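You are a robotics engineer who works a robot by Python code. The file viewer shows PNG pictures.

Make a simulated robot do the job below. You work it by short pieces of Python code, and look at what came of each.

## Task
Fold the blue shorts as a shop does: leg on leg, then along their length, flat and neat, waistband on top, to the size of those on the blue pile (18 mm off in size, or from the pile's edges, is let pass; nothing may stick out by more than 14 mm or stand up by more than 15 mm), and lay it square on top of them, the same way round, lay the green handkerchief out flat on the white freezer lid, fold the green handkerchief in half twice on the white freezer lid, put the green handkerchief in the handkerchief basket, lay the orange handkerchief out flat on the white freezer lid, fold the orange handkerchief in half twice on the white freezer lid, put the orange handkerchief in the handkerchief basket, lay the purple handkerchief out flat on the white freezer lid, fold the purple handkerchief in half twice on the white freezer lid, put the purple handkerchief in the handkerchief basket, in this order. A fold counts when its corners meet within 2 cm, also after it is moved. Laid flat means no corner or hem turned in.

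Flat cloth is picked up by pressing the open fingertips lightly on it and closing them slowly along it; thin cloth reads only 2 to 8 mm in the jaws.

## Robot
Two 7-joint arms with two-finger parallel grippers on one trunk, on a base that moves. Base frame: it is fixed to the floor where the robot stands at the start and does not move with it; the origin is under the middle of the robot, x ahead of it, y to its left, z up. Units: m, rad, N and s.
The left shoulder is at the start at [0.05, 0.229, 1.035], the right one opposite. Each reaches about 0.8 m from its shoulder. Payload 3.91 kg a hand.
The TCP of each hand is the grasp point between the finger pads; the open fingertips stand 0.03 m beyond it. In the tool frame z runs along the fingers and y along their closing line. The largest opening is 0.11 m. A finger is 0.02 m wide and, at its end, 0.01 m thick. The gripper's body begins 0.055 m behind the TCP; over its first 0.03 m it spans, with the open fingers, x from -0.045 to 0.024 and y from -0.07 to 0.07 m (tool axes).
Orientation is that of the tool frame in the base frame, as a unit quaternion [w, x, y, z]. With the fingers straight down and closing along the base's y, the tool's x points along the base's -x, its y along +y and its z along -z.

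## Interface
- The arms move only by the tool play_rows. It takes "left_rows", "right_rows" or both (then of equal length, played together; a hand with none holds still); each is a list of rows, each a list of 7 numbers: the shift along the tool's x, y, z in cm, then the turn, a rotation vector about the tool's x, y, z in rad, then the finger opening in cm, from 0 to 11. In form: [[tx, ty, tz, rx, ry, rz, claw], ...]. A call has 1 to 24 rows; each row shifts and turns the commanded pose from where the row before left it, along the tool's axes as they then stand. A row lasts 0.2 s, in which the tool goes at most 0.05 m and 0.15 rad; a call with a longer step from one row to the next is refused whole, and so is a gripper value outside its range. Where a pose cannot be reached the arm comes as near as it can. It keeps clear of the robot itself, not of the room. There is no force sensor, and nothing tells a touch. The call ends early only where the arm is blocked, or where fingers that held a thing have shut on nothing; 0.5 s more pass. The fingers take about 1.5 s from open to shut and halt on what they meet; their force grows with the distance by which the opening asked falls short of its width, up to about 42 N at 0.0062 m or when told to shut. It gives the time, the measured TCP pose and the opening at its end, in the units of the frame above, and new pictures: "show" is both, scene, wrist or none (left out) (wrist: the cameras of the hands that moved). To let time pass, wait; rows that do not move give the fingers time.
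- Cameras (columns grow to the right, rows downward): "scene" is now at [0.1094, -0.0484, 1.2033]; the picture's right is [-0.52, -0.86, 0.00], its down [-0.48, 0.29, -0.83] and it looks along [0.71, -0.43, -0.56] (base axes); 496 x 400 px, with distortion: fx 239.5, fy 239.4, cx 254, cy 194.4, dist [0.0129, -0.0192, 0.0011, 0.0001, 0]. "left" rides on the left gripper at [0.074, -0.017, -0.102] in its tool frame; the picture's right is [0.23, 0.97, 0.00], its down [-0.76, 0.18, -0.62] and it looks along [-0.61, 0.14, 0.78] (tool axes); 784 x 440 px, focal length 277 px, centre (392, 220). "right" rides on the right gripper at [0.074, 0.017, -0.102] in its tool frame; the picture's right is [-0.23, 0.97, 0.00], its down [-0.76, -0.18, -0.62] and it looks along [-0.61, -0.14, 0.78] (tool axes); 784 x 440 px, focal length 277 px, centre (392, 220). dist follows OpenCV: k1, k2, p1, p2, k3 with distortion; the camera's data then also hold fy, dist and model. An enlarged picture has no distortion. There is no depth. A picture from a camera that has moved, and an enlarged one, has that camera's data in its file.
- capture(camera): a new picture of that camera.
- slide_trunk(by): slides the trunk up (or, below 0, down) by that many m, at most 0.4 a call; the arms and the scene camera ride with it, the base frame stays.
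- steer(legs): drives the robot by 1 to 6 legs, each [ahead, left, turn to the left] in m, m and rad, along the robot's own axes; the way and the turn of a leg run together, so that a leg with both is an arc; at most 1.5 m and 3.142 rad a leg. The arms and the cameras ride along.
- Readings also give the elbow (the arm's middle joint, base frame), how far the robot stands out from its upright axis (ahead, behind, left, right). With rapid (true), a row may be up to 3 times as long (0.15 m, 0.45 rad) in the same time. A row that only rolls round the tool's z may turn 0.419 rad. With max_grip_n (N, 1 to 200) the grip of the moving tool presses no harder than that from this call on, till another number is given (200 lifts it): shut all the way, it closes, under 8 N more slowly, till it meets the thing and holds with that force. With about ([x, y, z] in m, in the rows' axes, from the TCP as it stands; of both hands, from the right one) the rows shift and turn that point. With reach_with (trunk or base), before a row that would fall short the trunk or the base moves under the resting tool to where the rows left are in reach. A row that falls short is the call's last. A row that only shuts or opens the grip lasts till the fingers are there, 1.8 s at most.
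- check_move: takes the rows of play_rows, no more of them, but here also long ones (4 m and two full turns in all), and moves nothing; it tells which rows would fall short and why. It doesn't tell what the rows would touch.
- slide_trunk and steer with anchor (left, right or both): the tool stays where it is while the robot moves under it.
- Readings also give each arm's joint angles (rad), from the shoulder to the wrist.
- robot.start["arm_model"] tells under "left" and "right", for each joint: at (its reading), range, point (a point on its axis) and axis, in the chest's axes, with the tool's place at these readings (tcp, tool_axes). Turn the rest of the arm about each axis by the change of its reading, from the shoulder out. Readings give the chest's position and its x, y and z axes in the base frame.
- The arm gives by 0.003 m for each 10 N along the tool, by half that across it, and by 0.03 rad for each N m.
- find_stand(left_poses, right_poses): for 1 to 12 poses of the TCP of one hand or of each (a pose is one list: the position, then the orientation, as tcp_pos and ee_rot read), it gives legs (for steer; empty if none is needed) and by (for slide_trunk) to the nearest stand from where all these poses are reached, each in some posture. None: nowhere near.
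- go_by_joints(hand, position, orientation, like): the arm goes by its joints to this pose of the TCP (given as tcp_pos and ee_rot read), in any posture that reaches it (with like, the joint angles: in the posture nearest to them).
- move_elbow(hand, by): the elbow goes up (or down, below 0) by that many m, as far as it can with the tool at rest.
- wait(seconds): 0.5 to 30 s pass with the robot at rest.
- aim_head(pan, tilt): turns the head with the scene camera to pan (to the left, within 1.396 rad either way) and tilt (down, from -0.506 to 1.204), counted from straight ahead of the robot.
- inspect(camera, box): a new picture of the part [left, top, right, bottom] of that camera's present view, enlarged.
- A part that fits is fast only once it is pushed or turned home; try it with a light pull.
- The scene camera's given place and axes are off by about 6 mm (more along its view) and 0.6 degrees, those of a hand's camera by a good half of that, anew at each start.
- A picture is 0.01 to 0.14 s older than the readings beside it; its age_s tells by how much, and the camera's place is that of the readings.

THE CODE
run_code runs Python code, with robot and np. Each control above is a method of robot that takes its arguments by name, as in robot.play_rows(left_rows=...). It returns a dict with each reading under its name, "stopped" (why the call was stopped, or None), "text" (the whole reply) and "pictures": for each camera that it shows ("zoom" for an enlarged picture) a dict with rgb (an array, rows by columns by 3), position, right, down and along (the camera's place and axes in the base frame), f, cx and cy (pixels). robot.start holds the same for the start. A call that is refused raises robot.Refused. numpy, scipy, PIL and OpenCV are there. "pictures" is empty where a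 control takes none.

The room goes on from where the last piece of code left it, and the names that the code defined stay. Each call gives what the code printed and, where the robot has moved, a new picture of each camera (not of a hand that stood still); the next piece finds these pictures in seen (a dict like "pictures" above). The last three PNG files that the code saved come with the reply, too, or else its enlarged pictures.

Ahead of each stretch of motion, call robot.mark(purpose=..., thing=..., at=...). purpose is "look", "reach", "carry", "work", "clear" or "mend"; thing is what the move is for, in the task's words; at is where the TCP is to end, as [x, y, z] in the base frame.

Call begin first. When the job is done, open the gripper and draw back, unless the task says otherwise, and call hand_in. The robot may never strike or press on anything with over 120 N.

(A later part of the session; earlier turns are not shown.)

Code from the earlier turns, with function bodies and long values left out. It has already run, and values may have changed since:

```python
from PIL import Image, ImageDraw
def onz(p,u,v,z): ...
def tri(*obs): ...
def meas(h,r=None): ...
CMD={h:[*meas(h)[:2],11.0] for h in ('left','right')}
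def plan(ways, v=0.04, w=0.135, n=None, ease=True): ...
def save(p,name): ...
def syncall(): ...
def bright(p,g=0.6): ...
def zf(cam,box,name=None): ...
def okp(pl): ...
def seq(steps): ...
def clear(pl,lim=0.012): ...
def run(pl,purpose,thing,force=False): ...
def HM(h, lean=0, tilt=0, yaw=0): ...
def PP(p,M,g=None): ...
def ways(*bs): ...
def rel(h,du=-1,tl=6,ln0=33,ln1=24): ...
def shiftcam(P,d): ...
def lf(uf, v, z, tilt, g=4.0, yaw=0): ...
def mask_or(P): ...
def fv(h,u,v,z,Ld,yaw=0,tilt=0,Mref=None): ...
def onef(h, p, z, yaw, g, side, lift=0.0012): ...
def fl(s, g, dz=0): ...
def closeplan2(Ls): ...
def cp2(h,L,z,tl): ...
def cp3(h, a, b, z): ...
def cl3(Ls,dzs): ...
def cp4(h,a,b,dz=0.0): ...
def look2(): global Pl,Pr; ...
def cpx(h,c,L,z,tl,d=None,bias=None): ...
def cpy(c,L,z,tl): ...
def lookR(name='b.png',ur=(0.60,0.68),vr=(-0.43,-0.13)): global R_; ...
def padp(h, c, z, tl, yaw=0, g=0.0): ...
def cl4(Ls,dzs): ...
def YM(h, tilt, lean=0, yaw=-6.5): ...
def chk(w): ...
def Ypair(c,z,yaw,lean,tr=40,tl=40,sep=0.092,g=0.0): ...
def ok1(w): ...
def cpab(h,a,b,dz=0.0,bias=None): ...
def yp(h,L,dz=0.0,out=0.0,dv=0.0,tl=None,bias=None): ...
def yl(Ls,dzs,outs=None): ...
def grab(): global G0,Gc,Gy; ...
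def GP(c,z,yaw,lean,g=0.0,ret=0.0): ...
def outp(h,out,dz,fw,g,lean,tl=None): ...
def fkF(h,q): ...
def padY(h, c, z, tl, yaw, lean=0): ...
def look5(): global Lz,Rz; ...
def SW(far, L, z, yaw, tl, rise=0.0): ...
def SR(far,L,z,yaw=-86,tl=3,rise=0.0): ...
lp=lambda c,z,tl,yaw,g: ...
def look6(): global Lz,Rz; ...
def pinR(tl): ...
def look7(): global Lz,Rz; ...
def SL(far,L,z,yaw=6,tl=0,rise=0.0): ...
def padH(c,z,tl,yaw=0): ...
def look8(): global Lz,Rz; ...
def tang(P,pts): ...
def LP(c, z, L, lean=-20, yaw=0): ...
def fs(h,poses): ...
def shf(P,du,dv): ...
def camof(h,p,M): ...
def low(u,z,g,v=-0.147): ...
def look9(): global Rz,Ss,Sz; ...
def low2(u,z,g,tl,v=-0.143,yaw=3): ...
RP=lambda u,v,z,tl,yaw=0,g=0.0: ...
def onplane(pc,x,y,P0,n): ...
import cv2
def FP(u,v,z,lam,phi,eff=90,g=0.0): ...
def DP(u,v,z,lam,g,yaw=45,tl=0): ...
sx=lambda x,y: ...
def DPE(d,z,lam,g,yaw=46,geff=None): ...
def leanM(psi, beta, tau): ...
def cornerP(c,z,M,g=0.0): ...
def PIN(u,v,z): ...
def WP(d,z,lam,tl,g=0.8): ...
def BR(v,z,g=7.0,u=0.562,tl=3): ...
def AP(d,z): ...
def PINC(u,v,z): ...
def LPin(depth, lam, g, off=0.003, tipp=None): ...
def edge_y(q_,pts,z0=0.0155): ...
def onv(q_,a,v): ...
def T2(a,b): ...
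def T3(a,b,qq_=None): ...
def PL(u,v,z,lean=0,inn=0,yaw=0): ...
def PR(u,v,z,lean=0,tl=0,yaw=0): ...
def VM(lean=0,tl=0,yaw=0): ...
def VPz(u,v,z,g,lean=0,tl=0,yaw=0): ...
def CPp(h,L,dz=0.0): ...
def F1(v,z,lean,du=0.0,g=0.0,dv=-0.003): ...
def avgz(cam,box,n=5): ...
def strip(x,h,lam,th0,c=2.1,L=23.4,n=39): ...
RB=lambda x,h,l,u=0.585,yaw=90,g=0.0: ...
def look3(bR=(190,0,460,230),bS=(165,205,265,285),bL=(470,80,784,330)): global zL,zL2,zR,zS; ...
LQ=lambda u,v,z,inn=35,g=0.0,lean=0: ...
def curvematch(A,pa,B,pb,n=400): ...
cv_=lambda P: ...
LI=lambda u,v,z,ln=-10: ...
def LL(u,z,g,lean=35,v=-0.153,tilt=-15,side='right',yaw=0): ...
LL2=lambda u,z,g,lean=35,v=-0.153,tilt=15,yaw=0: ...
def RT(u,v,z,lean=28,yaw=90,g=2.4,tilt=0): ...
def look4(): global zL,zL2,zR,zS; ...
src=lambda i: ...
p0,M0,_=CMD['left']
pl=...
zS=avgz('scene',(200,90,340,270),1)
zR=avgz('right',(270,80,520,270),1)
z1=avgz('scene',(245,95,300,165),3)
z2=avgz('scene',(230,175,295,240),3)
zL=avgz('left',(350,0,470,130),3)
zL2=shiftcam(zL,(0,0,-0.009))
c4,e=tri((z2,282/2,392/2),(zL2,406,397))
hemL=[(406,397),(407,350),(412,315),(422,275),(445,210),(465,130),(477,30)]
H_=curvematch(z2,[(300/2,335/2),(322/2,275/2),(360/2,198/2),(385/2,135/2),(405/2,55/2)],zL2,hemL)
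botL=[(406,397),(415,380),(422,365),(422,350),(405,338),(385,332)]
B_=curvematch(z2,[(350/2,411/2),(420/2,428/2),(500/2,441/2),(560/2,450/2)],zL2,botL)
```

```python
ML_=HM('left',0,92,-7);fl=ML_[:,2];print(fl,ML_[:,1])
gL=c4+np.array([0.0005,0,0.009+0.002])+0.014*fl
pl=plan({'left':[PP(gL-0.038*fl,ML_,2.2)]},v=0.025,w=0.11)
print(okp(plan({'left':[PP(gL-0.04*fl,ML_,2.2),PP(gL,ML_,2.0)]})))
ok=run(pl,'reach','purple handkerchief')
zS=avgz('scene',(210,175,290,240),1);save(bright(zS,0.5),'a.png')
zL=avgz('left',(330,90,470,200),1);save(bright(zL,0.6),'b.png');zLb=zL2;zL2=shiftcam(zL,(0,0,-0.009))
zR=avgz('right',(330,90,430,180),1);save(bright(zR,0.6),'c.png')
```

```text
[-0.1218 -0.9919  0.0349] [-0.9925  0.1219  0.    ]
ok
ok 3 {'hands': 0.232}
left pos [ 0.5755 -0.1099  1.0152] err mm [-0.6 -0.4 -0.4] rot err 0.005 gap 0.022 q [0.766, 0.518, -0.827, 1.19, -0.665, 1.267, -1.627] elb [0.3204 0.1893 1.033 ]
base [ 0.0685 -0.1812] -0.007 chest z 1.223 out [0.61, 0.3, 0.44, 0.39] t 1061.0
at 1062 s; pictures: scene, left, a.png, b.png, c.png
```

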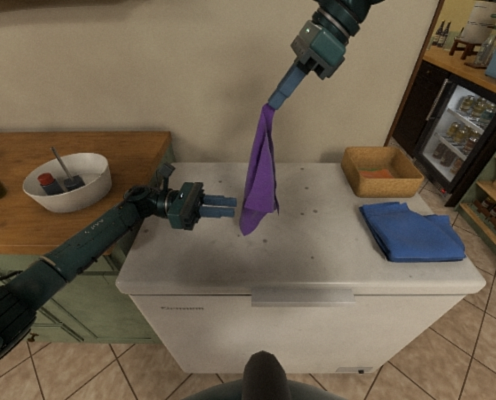

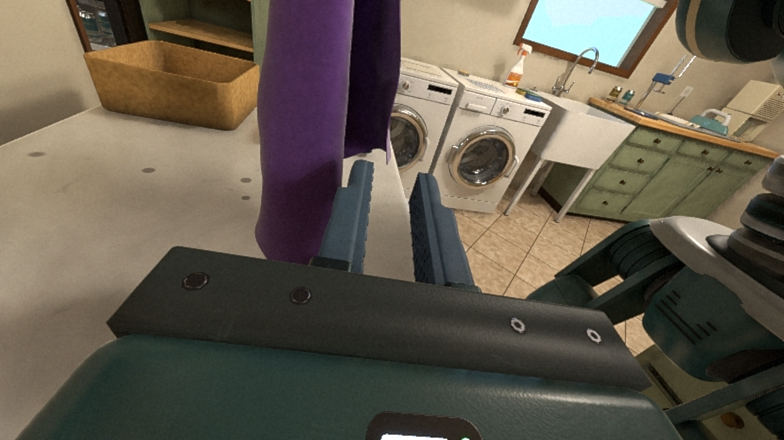

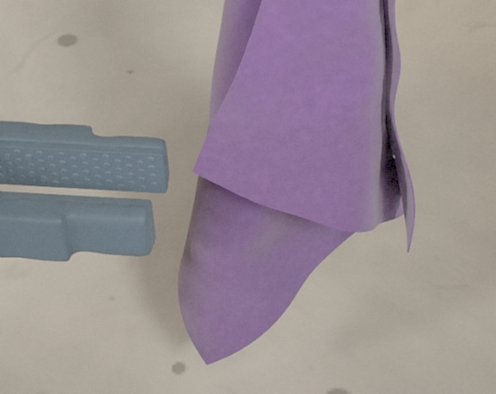

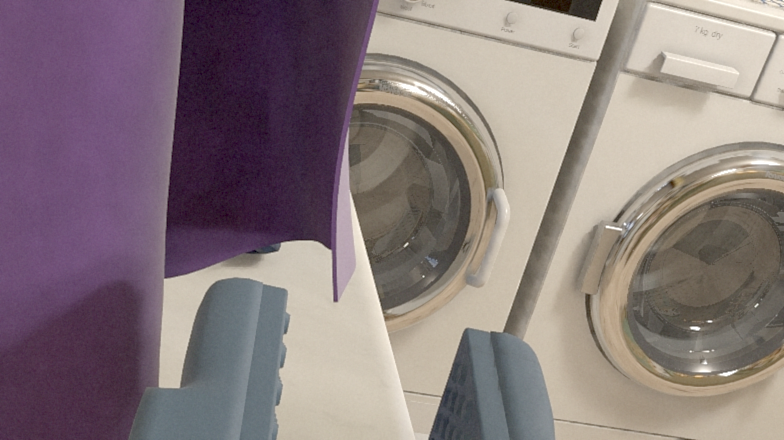

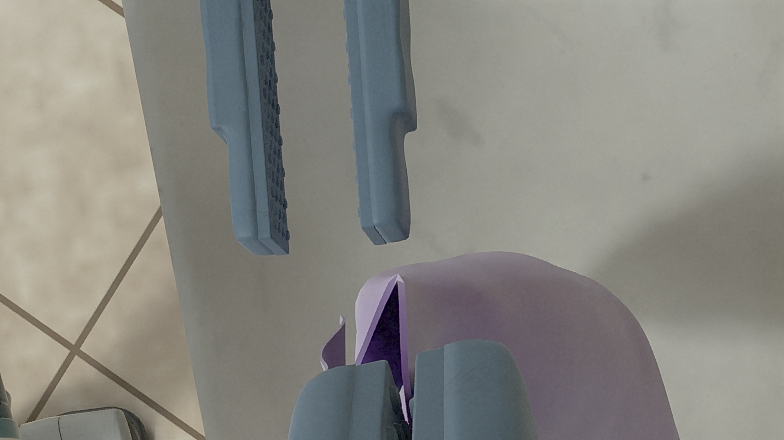

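```python
a=tri((zS,166,140),(zL2,288,290));b=tri((zS,151,200),(zL2,466,329));c=tri((zS,194,172),(zL2,337,301));print(a,b,c)
p,M,g=meas('left');print('tips top centre (right frame)',p+0.03*M[:,2]+0.01*M[:,0]-np.array([0,0,0.009]))
print('two left views',tri((zLb,406,397),(zL2,337,301)))
print('scene+right',tri((zS,194,172),(zR,342,317)),tri((zS,166,140),(zR,361,226)),tri((zS,151,200),(zR,270,254)))
```

```text
(array([ 0.5838, -0.1428,  1.0177]), [0.0016, 0.0016]) (array([ 0.5577, -0.1397,  1.0154]), [0.0009, 0.0009]) (array([ 0.5741, -0.1536,  1.0115]), [0.0008, 0.0008])
tips top centre (right frame) [ 0.5719 -0.1392  1.0174]
two left views (array([ 0.5666, -0.1839,  0.9962]), [0.0003, 0.0003])
scene+right (array([ 0.5773, -0.1561,  1.0089]), [0.0024, 0.0024]) (array([ 0.5877, -0.1411,  1.0169]), [0.0022, 0.0022]) (array([ 0.5617, -0.1388,  1.0103]), [0.0, 0.0])
at 1062 s; pictures: none, as the robot has not moved
```

```python
ims=[];iml=[]
for i in range(8):
    z=zf('scene',(230,190,270,222));ims.append(cv2.resize(bright(z,0.5)['rgb'],(248,197)))
    zl=zf('left',(360,130,420,180));iml.append(cv2.resize(bright(zl,0.6)['rgb'],(248,139)))
Image.fromarray(np.vstack([np.hstack(ims[:4]),np.hstack(ims[4:]),np.hstack(iml[:4]),np.hstack(iml[4:])])).save('a.png')
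```

```text
at 1062 s; pictures: a.png
```

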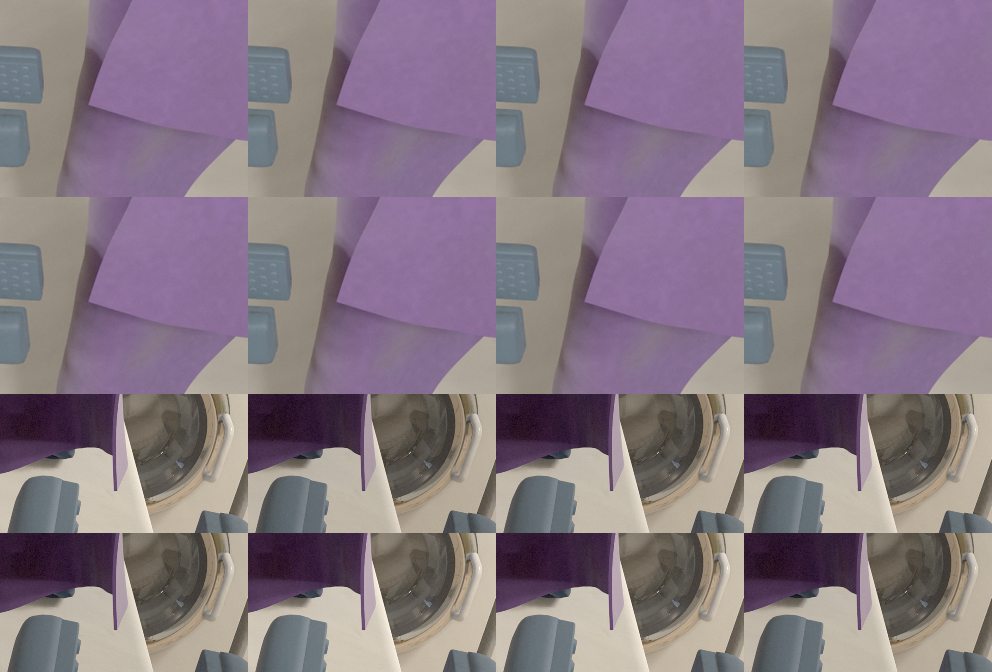

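```python
last=robot.wait(seconds=4);syncall()
ims=[];iml=[];Z=[]
for i in range(8):
    z=zf('scene',(230,190,270,222));ims.append(cv2.resize(bright(z,0.5)['rgb'],(248,197)));Z.append(z)
zl=zf('left',(330,90,470,200));save(bright(zl,0.6),'b.png');zL2=shiftcam(zl,(0,0,-0.009));zS=z
Image.fromarray(np.vstack([np.hstack(ims[:4]),np.hstack(ims[4:])])).save('a.png');save(bright(z,0.5),'c.png')
```

```text
at 1066 s; pictures: scene, b.png, a.png, c.png
```

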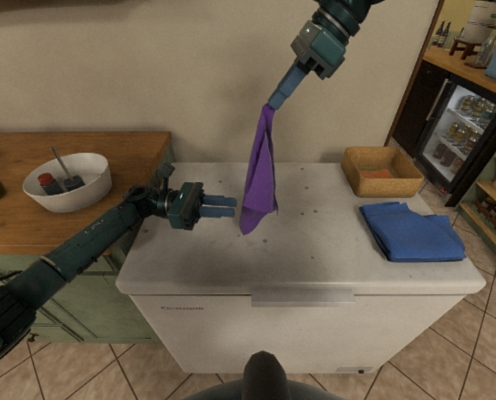

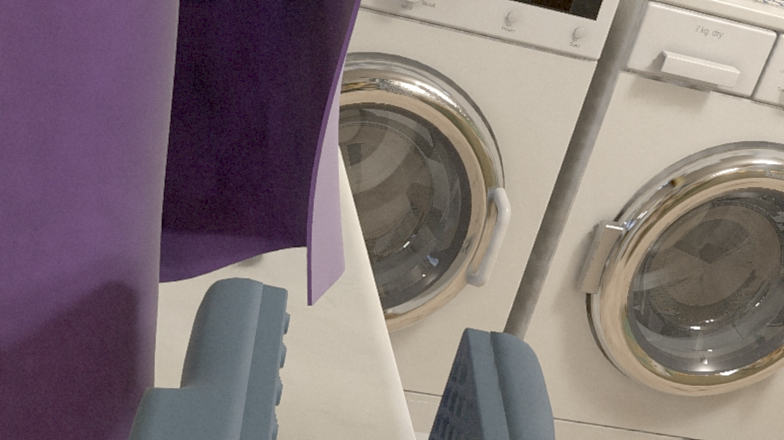

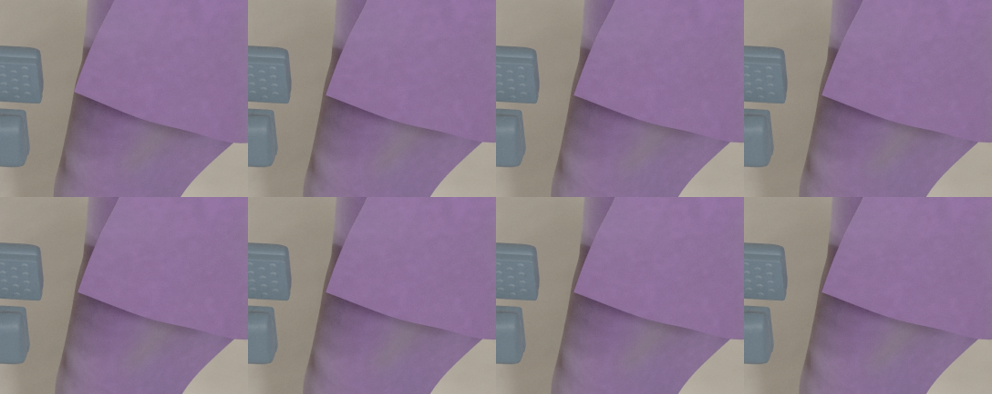

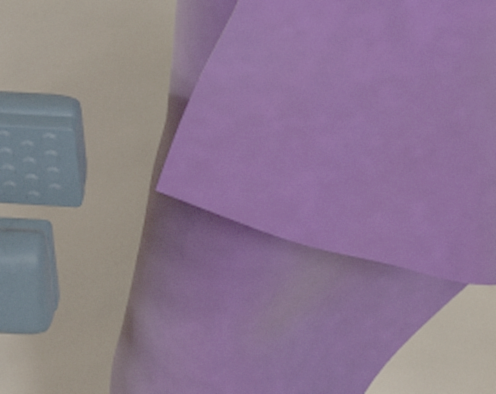

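```python
c=tri((zS,157,190),(zL2,310,304));a=tri((zS,80,118),(zL2,288,290));b=tri((zS,50,219),(zL2,466,329));print(c,a,b)
hemL=[(310,304),(309,240),(315,170),(330,100),(345,50),(360,0)]
print(curvematch(zS,[(180,130),(205,65),(235,2)],zL2,hemL))
print(curvematch(zS,[(230,219),(300,243),(380,262)],zL2,[(310,304),(344,272),(343,230)]))
```

```text
(array([ 0.5755, -0.1578,  1.0064]), [0.0014, 0.0014]) (array([ 0.5826, -0.1432,  1.0161]), [0.0, 0.0]) (array([ 0.5579, -0.1395,  1.0156]), [0.0008, 0.0008])
[[ 0.5782 -0.1617  1.0171  0.    ]
 [ 0.5785 -0.1665  1.0325  0.    ]
 [ 0.5769 -0.1719  1.0475  0.0008]]
[[ 0.5733 -0.171   1.0004  0.001 ]
 [ 0.5715 -0.1835  0.995   0.0002]
 [ 0.5643 -0.198   0.9969  0.    ]]
at 1066 s; pictures: none, as the robot has not moved
```

```python
t0=CMD['left'][0]+0.03*CMD['left'][1][:,2]
t1=t0+np.array([0.006,0,0.001])+0.008*fl;t2=t0+np.array([0.006,0,0.001])+0.0305*fl
pl=plan({'left':[PP(t1,ML_,2.0),PP(t2,ML_,1.9)]},v=0.011)
ok=run(pl,'reach','purple handkerchief')
zS=zf('scene',(230,190,270,222));save(bright(zS,0.5),'a.png')
zL=zf('left',(330,110,470,220));save(bright(zL,0.6),'b.png');zL2=shiftcam(zL,(0,0,-0.009))
zR=zf('right',(340,120,420,190));save(bright(zR,0.6),'c.png')
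```

```text
ok 3 {'hands': 0.215}
left pos [ 0.5772 -0.1403  1.0171] err mm [-0.8 -0.5 -0. ] rot err 0.003 gap 0.0191 q [0.78, 0.466, -0.846, 1.194, -0.691, 1.213, -1.611] elb [0.3279 0.1738 1.0309]
base [ 0.0685 -0.1812] -0.007 chest z 1.223 out [0.61, 0.3, 0.43, 0.39] t 1066.8
at 1067 s; pictures: scene, left, a.png, b.png, c.png
```

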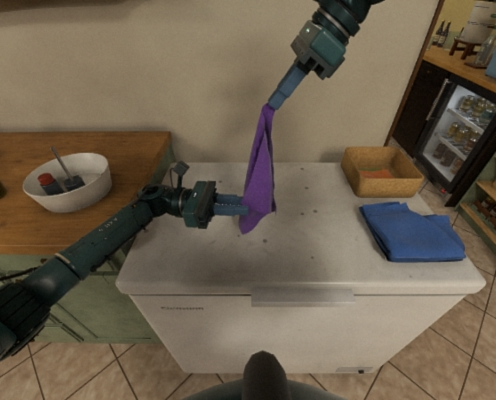

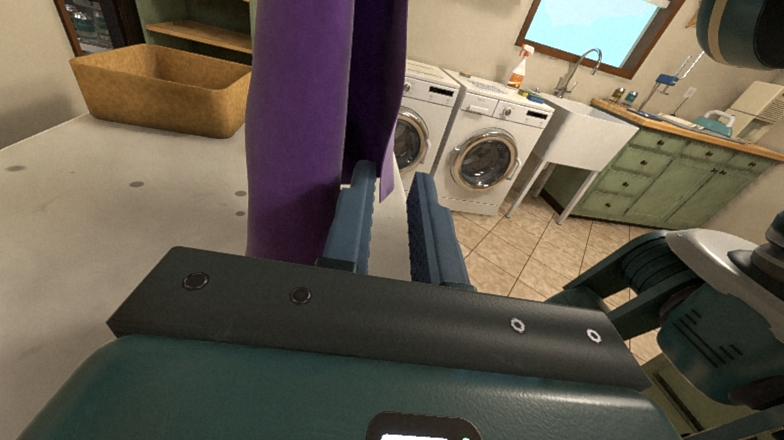

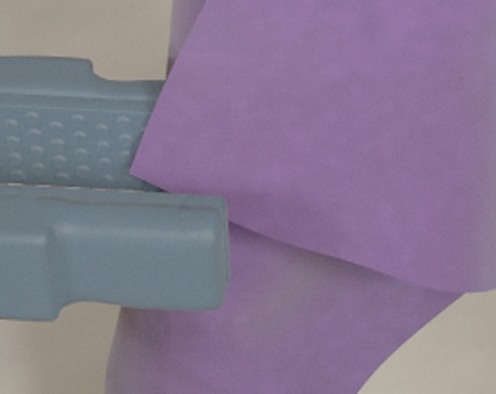

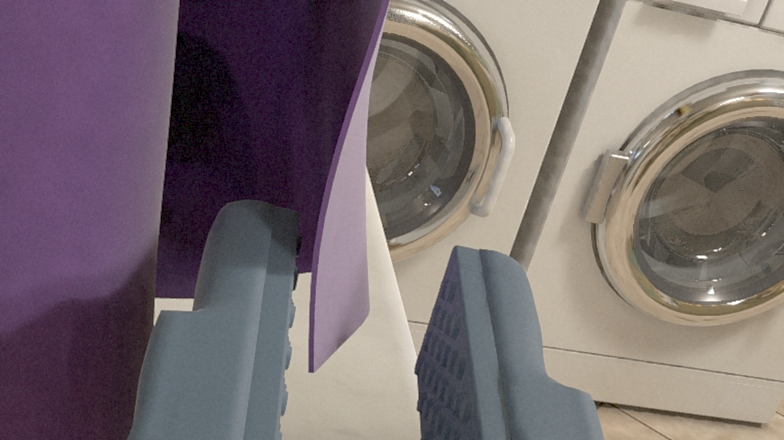

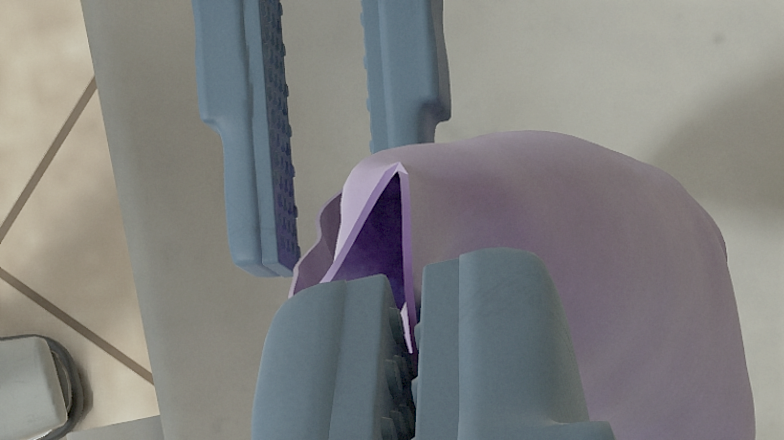

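```python
print(tri((zS,132,173),(zL2,311,372)),tri((zS,226,199),(zL2,456,247)))
t3=t2-0.003*fl+np.array([0.001,0,0])
run({'left':[PP(t3,ML_,g) for g in (1.7,1.2,0.6,0.0,0.0)]},'reach','purple handkerchief')
zS=zf('scene',(230,190,270,222));save(bright(zS,0.5),'a.png')
zL=zf('left',(330,110,470,220));save(bright(zL,0.6),'b.png');zL2=shiftcam(zL,(0,0,-0.009))
```

```text
(array([ 0.5799, -0.153 ,  1.0058]), [0.0009, 0.0009]) (array([ 0.5607, -0.1706,  1.0174]), [0.0006, 0.0006])
ok 5 {'hands': 0.217}
left pos [ 0.5791 -0.1364  1.0171] err mm [-0.4  0.5  0.1] rot err 0.003 gap 0.0017 q [0.787, 0.468, -0.846, 1.18, -0.691, 1.227, -1.611] elb [0.3289 0.1743 1.0321]
base [ 0.0684 -0.1811] -0.007 chest z 1.223 out [0.61, 0.3, 0.43, 0.39] t 1073.1
at 1073 s; pictures: scene, left, a.png, b.png
```

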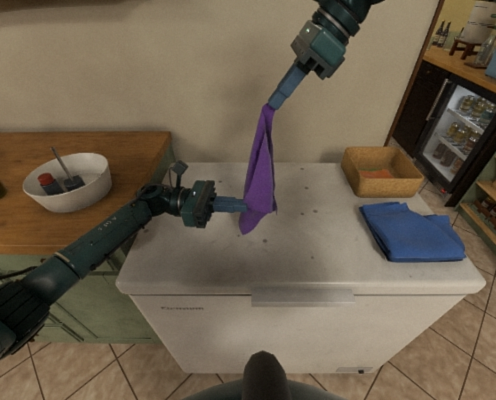

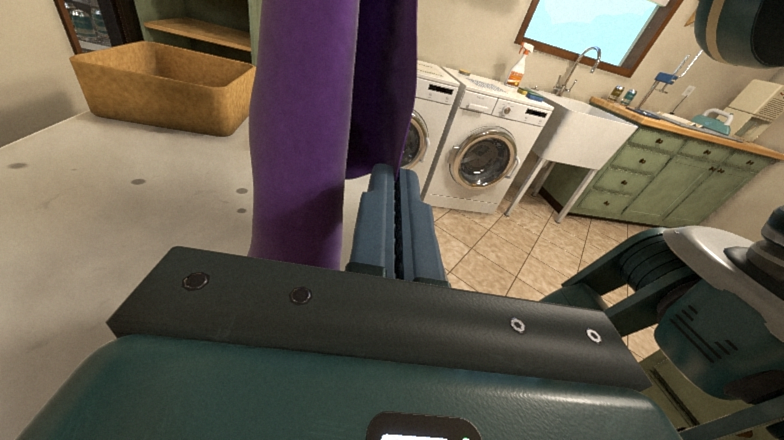

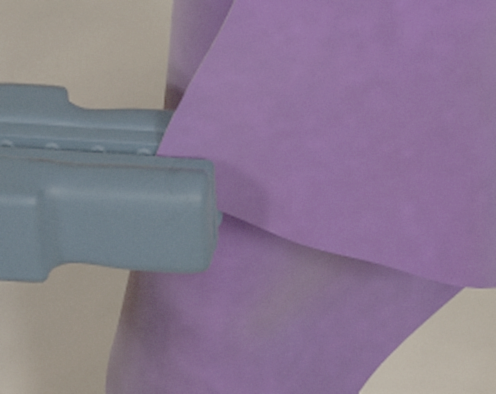

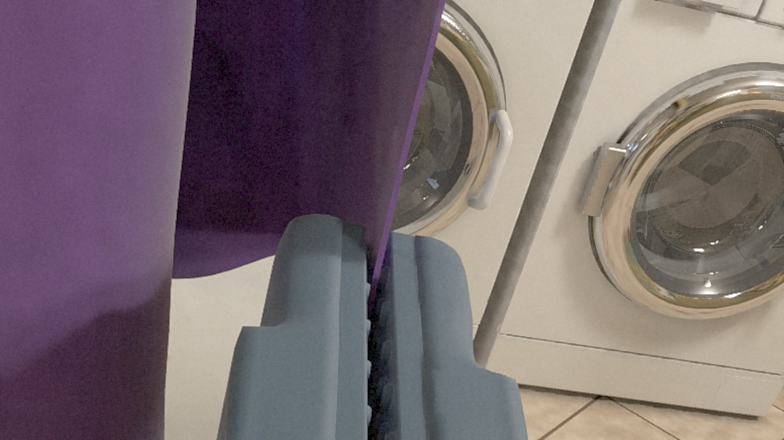

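```python
VC=-0.16
def B2(u,z,lean=0,sep=0.224,du=0.0,dz=0.0,tilt=20,g=0.0,vc=None,yaw=0):
    vc=VC if vc is None else vc
    return {'left':PP((u+du,vc+sep/2,z+0.009+dz),HM('left',lean,tilt,yaw),g),'right':PP((u,vc-sep/2,z),HM('right',lean,tilt,yaw),g)}
b=B2(0.525,1.125,0,0.22)
wl=[PP((0.555,-0.112,1.04),HM('left',0,68,-5),0.0),PP((0.535,-0.067,1.09),HM('left',0,42,-2),0.0),b['left']]
wr=[PP((0.59,-0.228,1.20),HM('right',0,30),0.0),PP((0.555,-0.25,1.168),HM('right',0,25),0.0),b['right']]
pl=plan({'left':wl,'right':wr},v=0.02,w=0.1)
tp=lambda a:a[0]+0.03*a[1][:,2]
print(np.round([np.linalg.norm(tp(a)-np.array([0,0,0.009])-tp(c)) for a,c in zip(pl['left'],pl['right'])],3))
ok=run(pl,'work','purple handkerchief')
zS=zf('scene',(170,120,350,290));Image.fromarray(cv2.resize(bright(zS,0.5)['rgb'],None,fx=2,fy=2,interpolation=cv2.INTER_CUBIC)).save('a.png')
zL=zf('left',(250,0,560,260));save(bright(zL,0.6),'b.png');zL2=shiftcam(zL,(0,0,-0.009))
zR=zf('right',(230,0,540,260));save(bright(zR,0.6),'c.png')
```

```text
[0.214 0.213 0.211 0.209 0.207 0.205 0.204 0.203 0.204 0.206 0.209 0.214 0.22 ]
ok 13 {'hands': 0.127}
left pos [ 0.5249 -0.0396  1.1627] err mm [-0.1  0.1  0.5] rot err 0.008 gap 0.0017 q [1.59, 0.761, -1.213, 1.735, -1.309, 1.644, -0.538] elb [0.356  0.2482 1.2339]
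right pos [ 0.5254 -0.2802  1.1533] err mm [0.4 0.  0.1] rot err 0.005 gap 0.0017 q [2.292, 0.565, -2.203, 1.719, -0.742, 1.066, -0.784] elb [ 0.3255 -0.5621  1.3922]
base [ 0.0685 -0.1812] -0.007 chest z 1.2221 out [0.52, 0.3, 0.5, 0.45] t 1076.2
at 1077 s; pictures: scene, right, left, a.png, b.png, c.png
```

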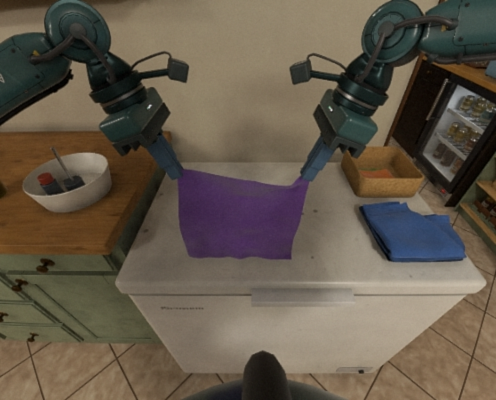

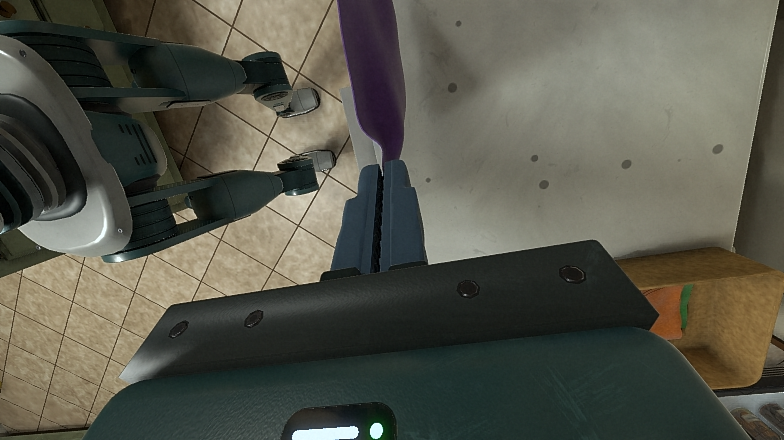

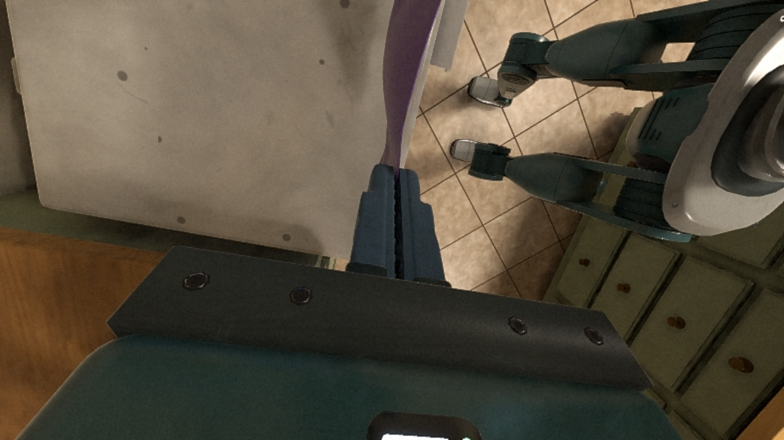

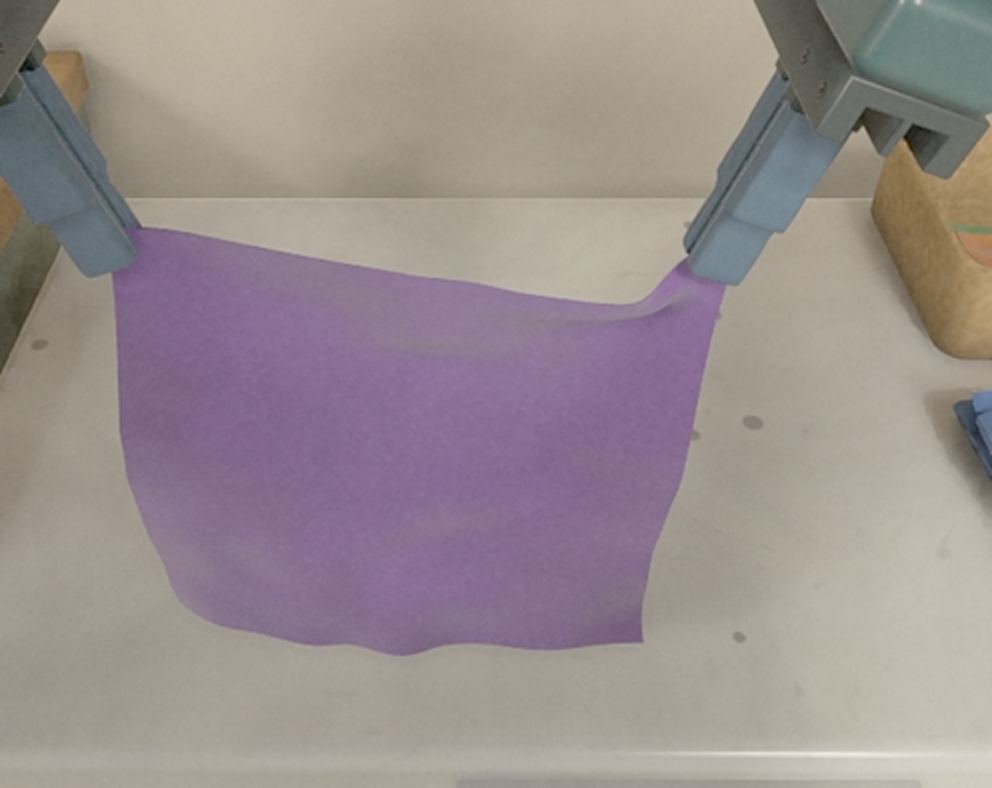

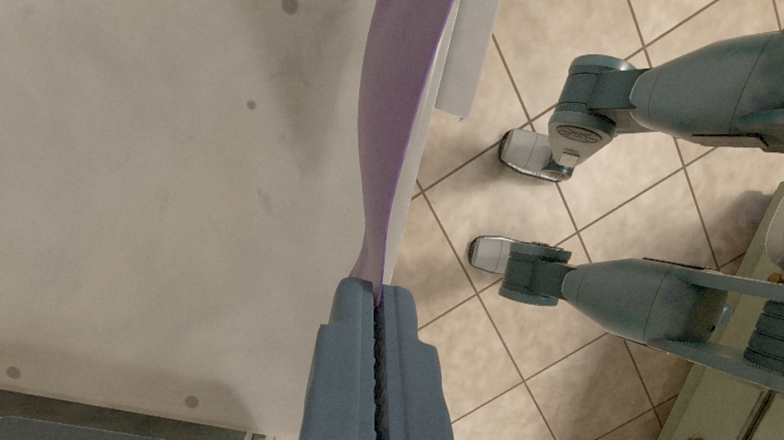

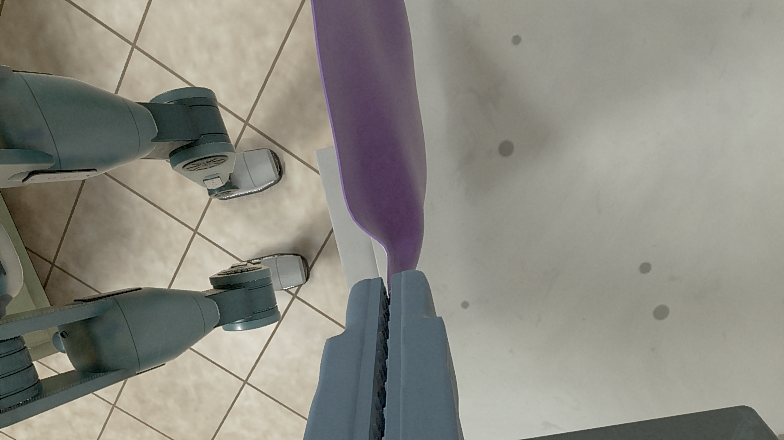

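```python
pl=plan(ways(B2(0.525,1.122,0,0.229,dz=-0.005,tilt=22)),v=0.004)
ok=run(pl,'work','purple handkerchief')
last=robot.wait(seconds=1.0)
zS=zf('scene',(170,150,330,280));Image.fromarray(cv2.resize(bright(zS,0.5)['rgb'],None,fx=2,fy=2,interpolation=cv2.INTER_CUBIC)).save('a.png')
zL=zf('left',(300,60,500,260));save(bright(zL,0.6),'b.png');zL2=shiftcam(zL,(0,0,-0.009))
zR=zf('right',(290,0,490,200));save(bright(zR,0.6),'c.png')
```

```text
ok 3 {'hands': 0.133}
left pos [ 0.5249 -0.0352  1.1547] err mm [-0.1 -1.   0.9] rot err 0.006 gap 0.0017 q [1.557, 0.794, -1.203, 1.749, -1.302, 1.607, -0.564] elb [0.3505 0.2557 1.2261]
right pos [ 0.5256 -0.2861  1.1492] err mm [ 0.6 -0.4 -0.6] rot err 0.003 gap 0.0017 q [2.281, 0.599, -2.203, 1.731, -0.744, 1.049, -0.801] elb [ 0.3234 -0.5712  1.3859]
base [ 0.0684 -0.1811] -0.007 chest z 1.2221 out [0.52, 0.3, 0.51, 0.46] t 1078.9
at 1080 s; pictures: scene, right, left, a.png, b.png, c.png
```

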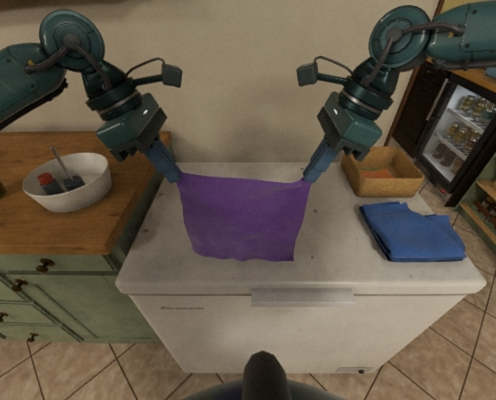

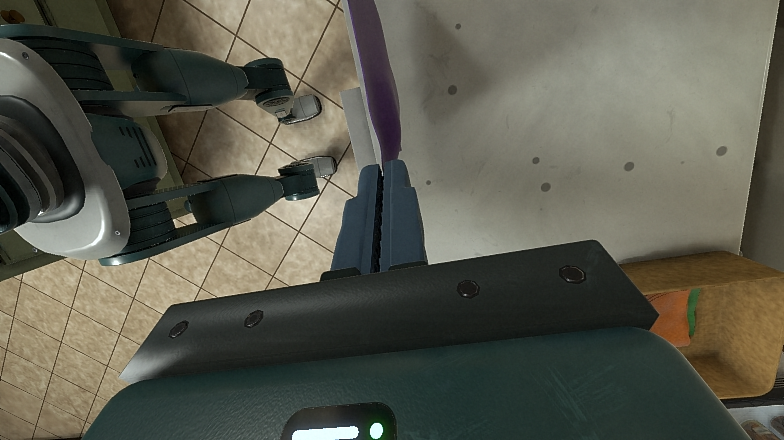

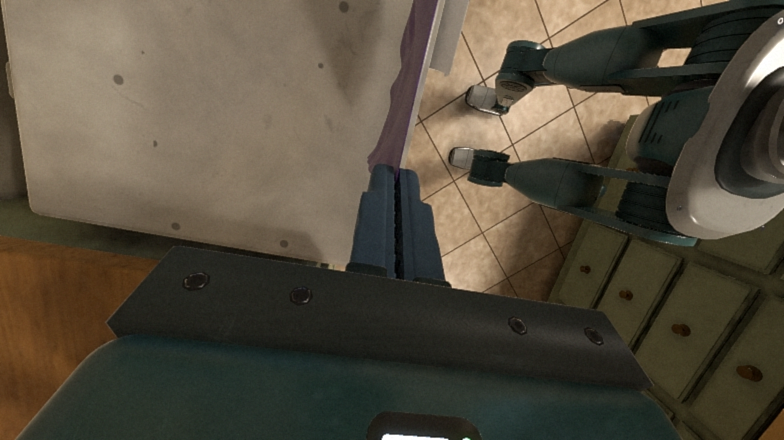

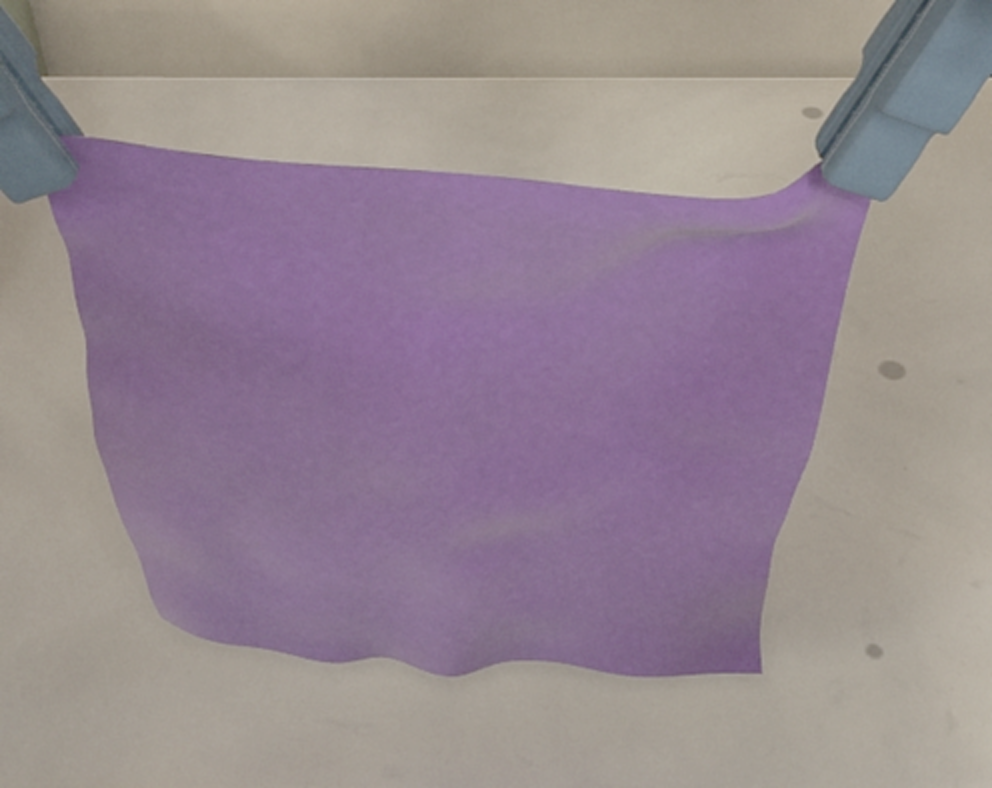

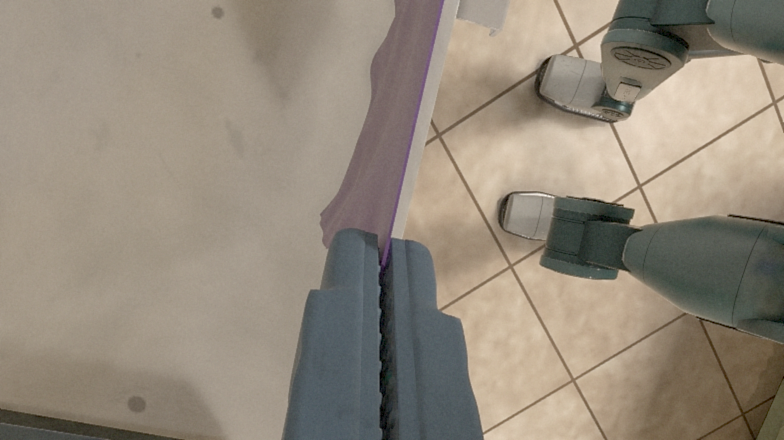

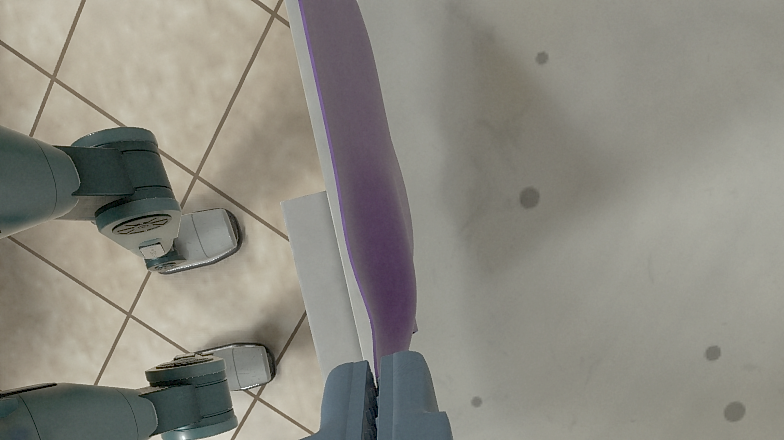

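```python
print('c1',tri((zS,160/2,613/2),(zL2,321,214)))
print('c2',tri((zS,762/2,673/2),(zR,417,331)))
Sz=avgz('scene',(180,225,235,270),3);Image.fromarray(cv2.resize(bright(Sz,0.5)['rgb'],None,fx=2,fy=2,interpolation=cv2.INTER_CUBIC)).save('a.png')
Lz=avgz('left',(350,135,410,185),3);save(bright(Lz,0.6),'b.png')
print(curvematch(zS,[(210/2,640/2),(260/2,647/2),(335/2,662/2),(385/2,657/2),(450/2,676/2)],zL2,[(321,214),(335,195),(355,155),(370,110),(372,65),(385,40),(396,0)]))
```

```text
c1 (array([ 0.5356, -0.0377,  0.8883]), [0.0003, 0.0003])
c2 (array([ 0.521 , -0.2765,  0.8666]), [0.0043, 0.0043])
[[ 0.5272 -0.0578  0.8816  0.0001]
 [ 0.5217 -0.0789  0.8847  0.0001]
 [ 0.5189 -0.1085  0.8781  0.    ]
 [ 0.5214 -0.1283  0.8777  0.    ]
 [ 0.5159 -0.1543  0.8724  0.    ]]
at 1080 s; pictures: a.png, b.png
```

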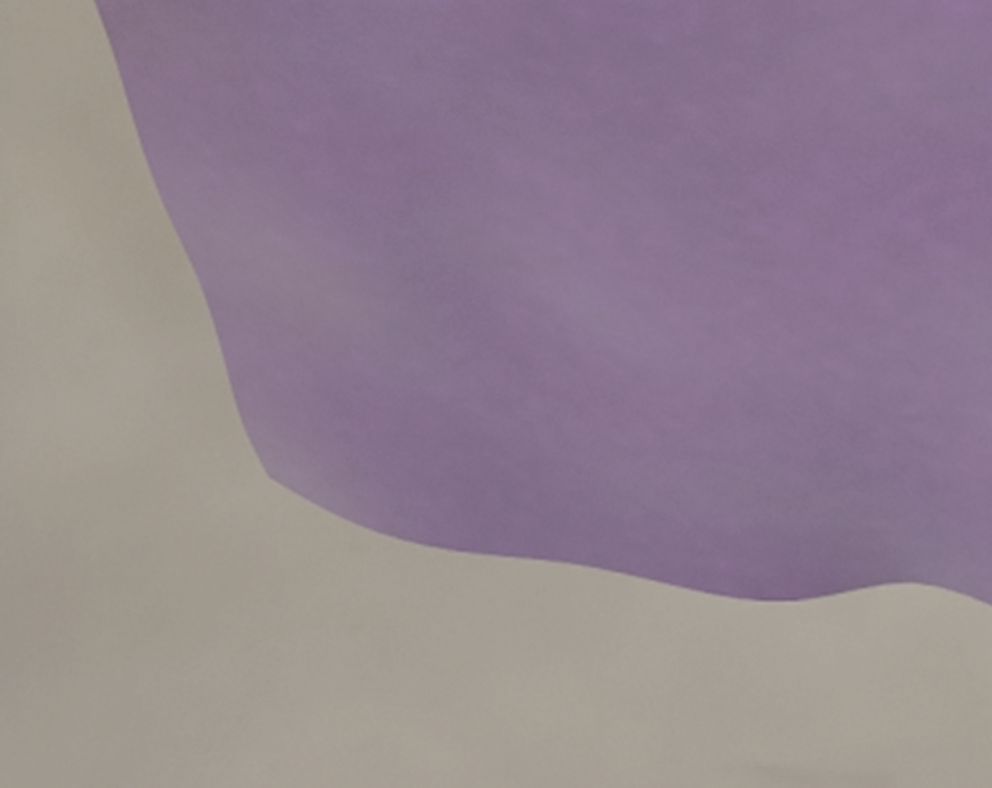

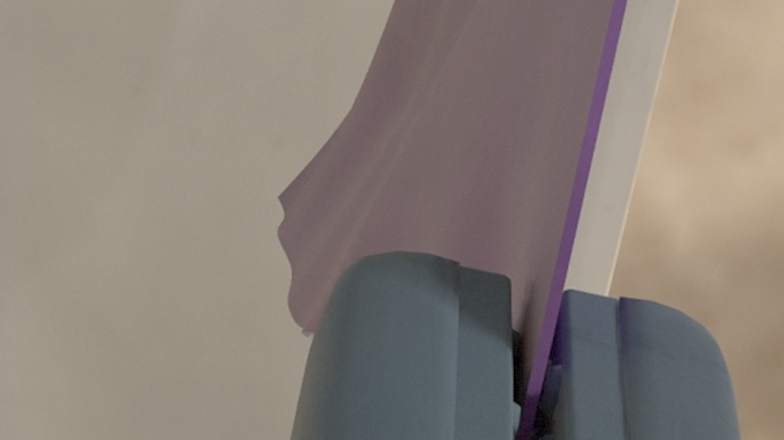

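```python
def B3(u,z,lean=0,sep=0.229,du=0.0,dz=-0.004,tilt=22,g=0.0,vc=None,yaw=0): return B2(u,z,lean,sep,du,dz,tilt,g,vc,yaw)
wy=ways(B3(0.485,1.114),B3(0.455,1.092),B3(0.452,1.066),B3(0.49,1.056,-3),B3(0.55,1.035,-6),B3(0.605,1.005,-5),B3(0.645,0.985,0))
pl=plan(wy,v=0.014,w=0.08)
print(len(pl['left']),okp(pl),clear(pl))
```

```text
23 ok {'hands': 0.146}
at 1080 s; pictures: scene
```

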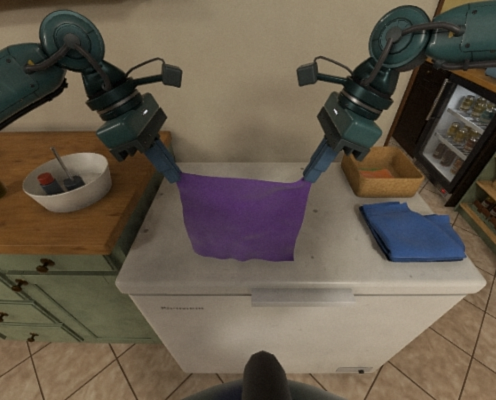

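```python
ok=run(pl,'work','purple handkerchief (first fold)')
def lk(bS=(175,175,345,300),bL=(330,0,700,260),bR=(100,0,470,260)):
    global zS,zL,zL2,zR
    zS=avgz('scene',bS,2);Image.fromarray(cv2.resize(bright(zS,0.5)['rgb'],None,fx=2,fy=2,interpolation=cv2.INTER_CUBIC)).save('a.png')
    zL=avgz('left',bL,2);save(bright(zL,0.6),'b.png');zL2=shiftcam(zL,(0,0,-0.009))
    zR=avgz('right',bR,2);save(bright(zR,0.6),'c.png')
lk()
```

```text
ok 23 {'hands': 0.146}
left pos [ 0.6451 -0.0347  1.0181] err mm [ 0.1 -0.5  0.3] rot err 0.005 gap 0.0017 q [1.384, 0.546, -1.321, 1.182, -1.463, 1.435, -0.969] elb [0.3892 0.1922 1.1749]
right pos [ 0.6461 -0.2852  1.0122] err mm [ 1.1  0.5 -0.6] rot err 0.006 gap 0.0017 q [1.775, 0.398, -2.082, 1.15, -0.853, 1.054, -1.077] elb [ 0.4032 -0.5149  1.2711]
base [ 0.0684 -0.1811] -0.007 chest z 1.2213 out [0.64, 0.3, 0.44, 0.41] t 1085.3
at 1085 s; pictures: scene, right, left, a.png, b.png, c.png
```

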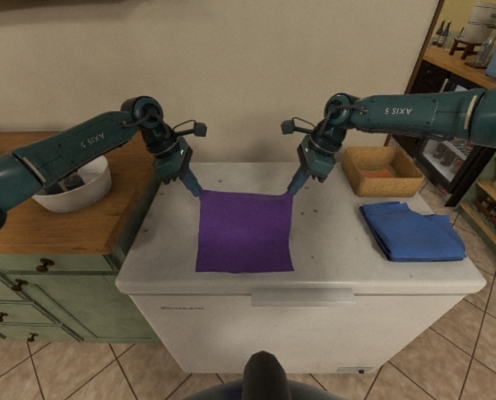

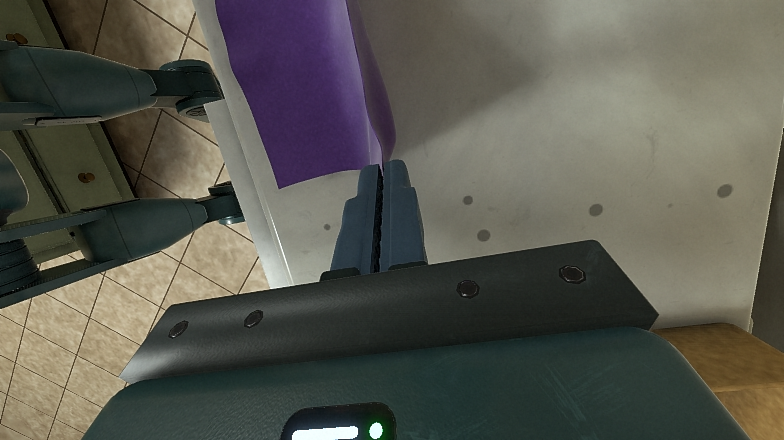

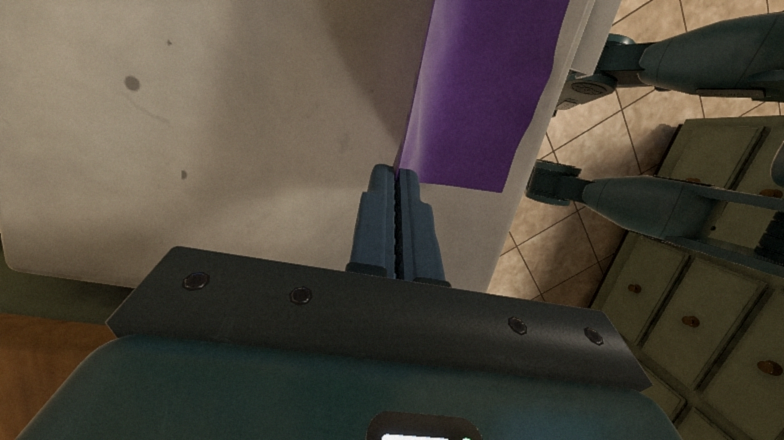

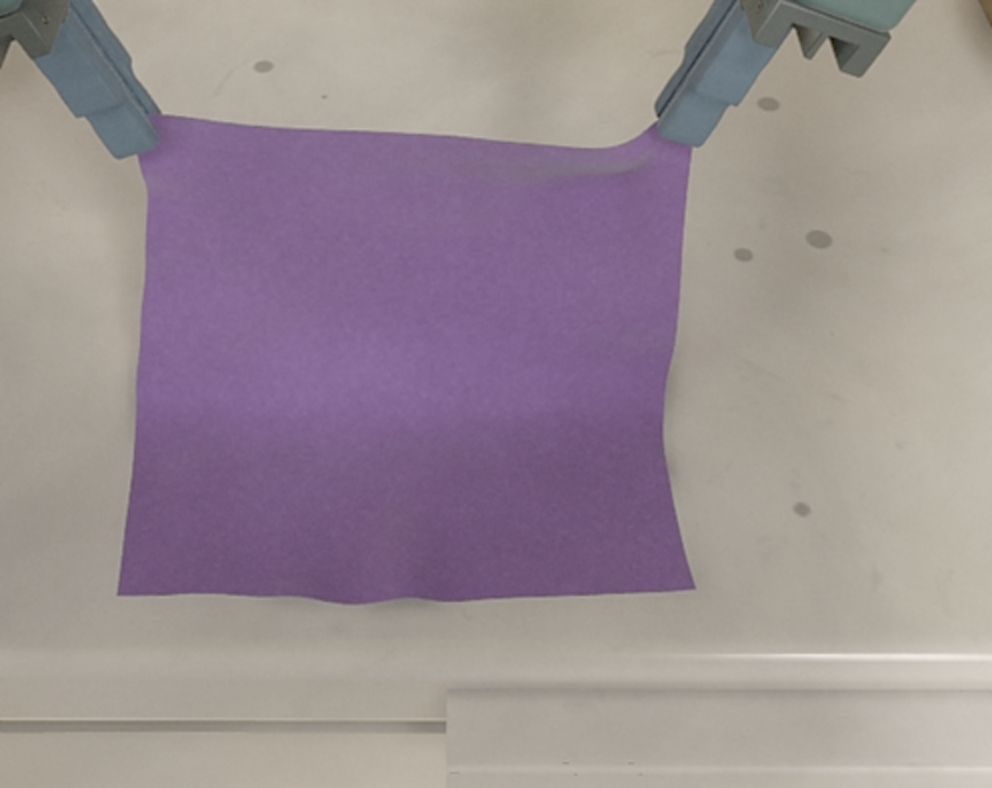

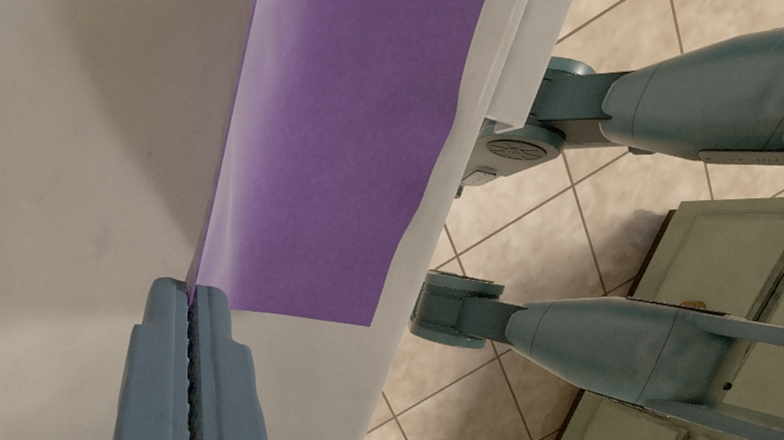

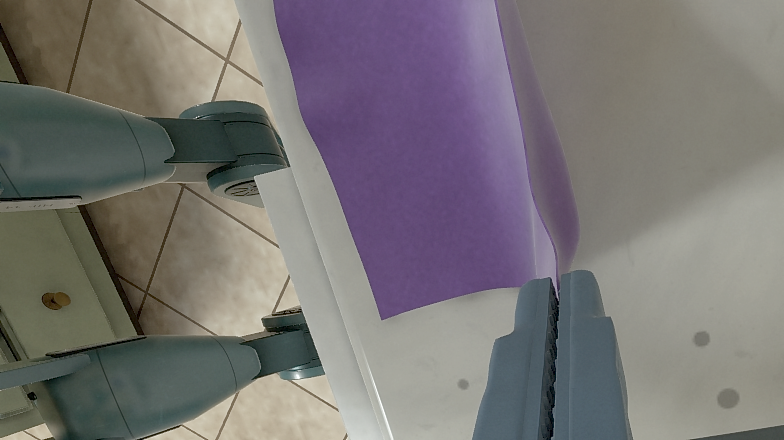

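```python
print('c1',tri((zS,118/2,596/2),(zL2,370,326)),onz(zL,370,326,0.8555),onz(zS,118/2,596/2,0.847))
print('c2',tri((zS,696/2,589/2),(zR,382,320)),onz(zR,382,320,0.847),onz(zS,696/2,589/2,0.847))
for q in [(300,315),(240,310)]: print('L edge',onz(zL,*q,0.8555))
for q in [(440,302),(480,292),(520,287)]: print('R edge',onz(zR,*q,0.847))
print(curvematch(zR,[(440,302),(480,292),(520,287)],zS,[(696/2,589/2),(680/2,520/2),(666/2,450/2),(664/2,410/2),(675/2,340/2),(682/2,250/2)]))
print('tipsS',[tri((zS,*a),(b,*c)) for a,b,c in [((158/2,148/2),zL2,(197,285)),((660/2,136/2),zR,(551,278))]])
for h in ('left','right'):
    p,M,g=meas(h);print(h,p+0.03*M[:,2]+0.01*M[:,0])
```

```text
c1 (array([ 0.5057, -0.0374,  0.8425]), [0.0005, 0.0005]) [ 0.508  -0.0384  0.8555] [ 0.503  -0.0381  0.847 ]
c2 (array([ 0.5077, -0.2808,  0.842 ]), [0.0019, 0.0019]) [ 0.5107 -0.2785  0.847 ] [ 0.5046 -0.2818  0.847 ]
L edge [ 0.5551 -0.0363  0.8555]
L edge [ 0.5933 -0.032   0.8555]
R edge [ 0.5517 -0.2749  0.847 ]
R edge [ 0.5785 -0.274   0.847 ]
R edge [ 0.6039 -0.2761  0.847 ]
[[ 0.5601 -0.2736  0.8679  0.    ]
 [ 0.5834 -0.2744  0.8634  0.0014]
 [ 0.6021 -0.2784  0.8399  0.0018]]
tipsS [(array([ 0.6409, -0.0529,  0.9767]), [0.001, 0.001]), (array([ 0.6436, -0.2679,  0.98  ]), [0.002, 0.002])]
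left [ 0.645  -0.0552  0.994 ]
right [ 0.6461 -0.2646  0.9882]
at 1085 s; pictures: none, as the robot has not moved
```

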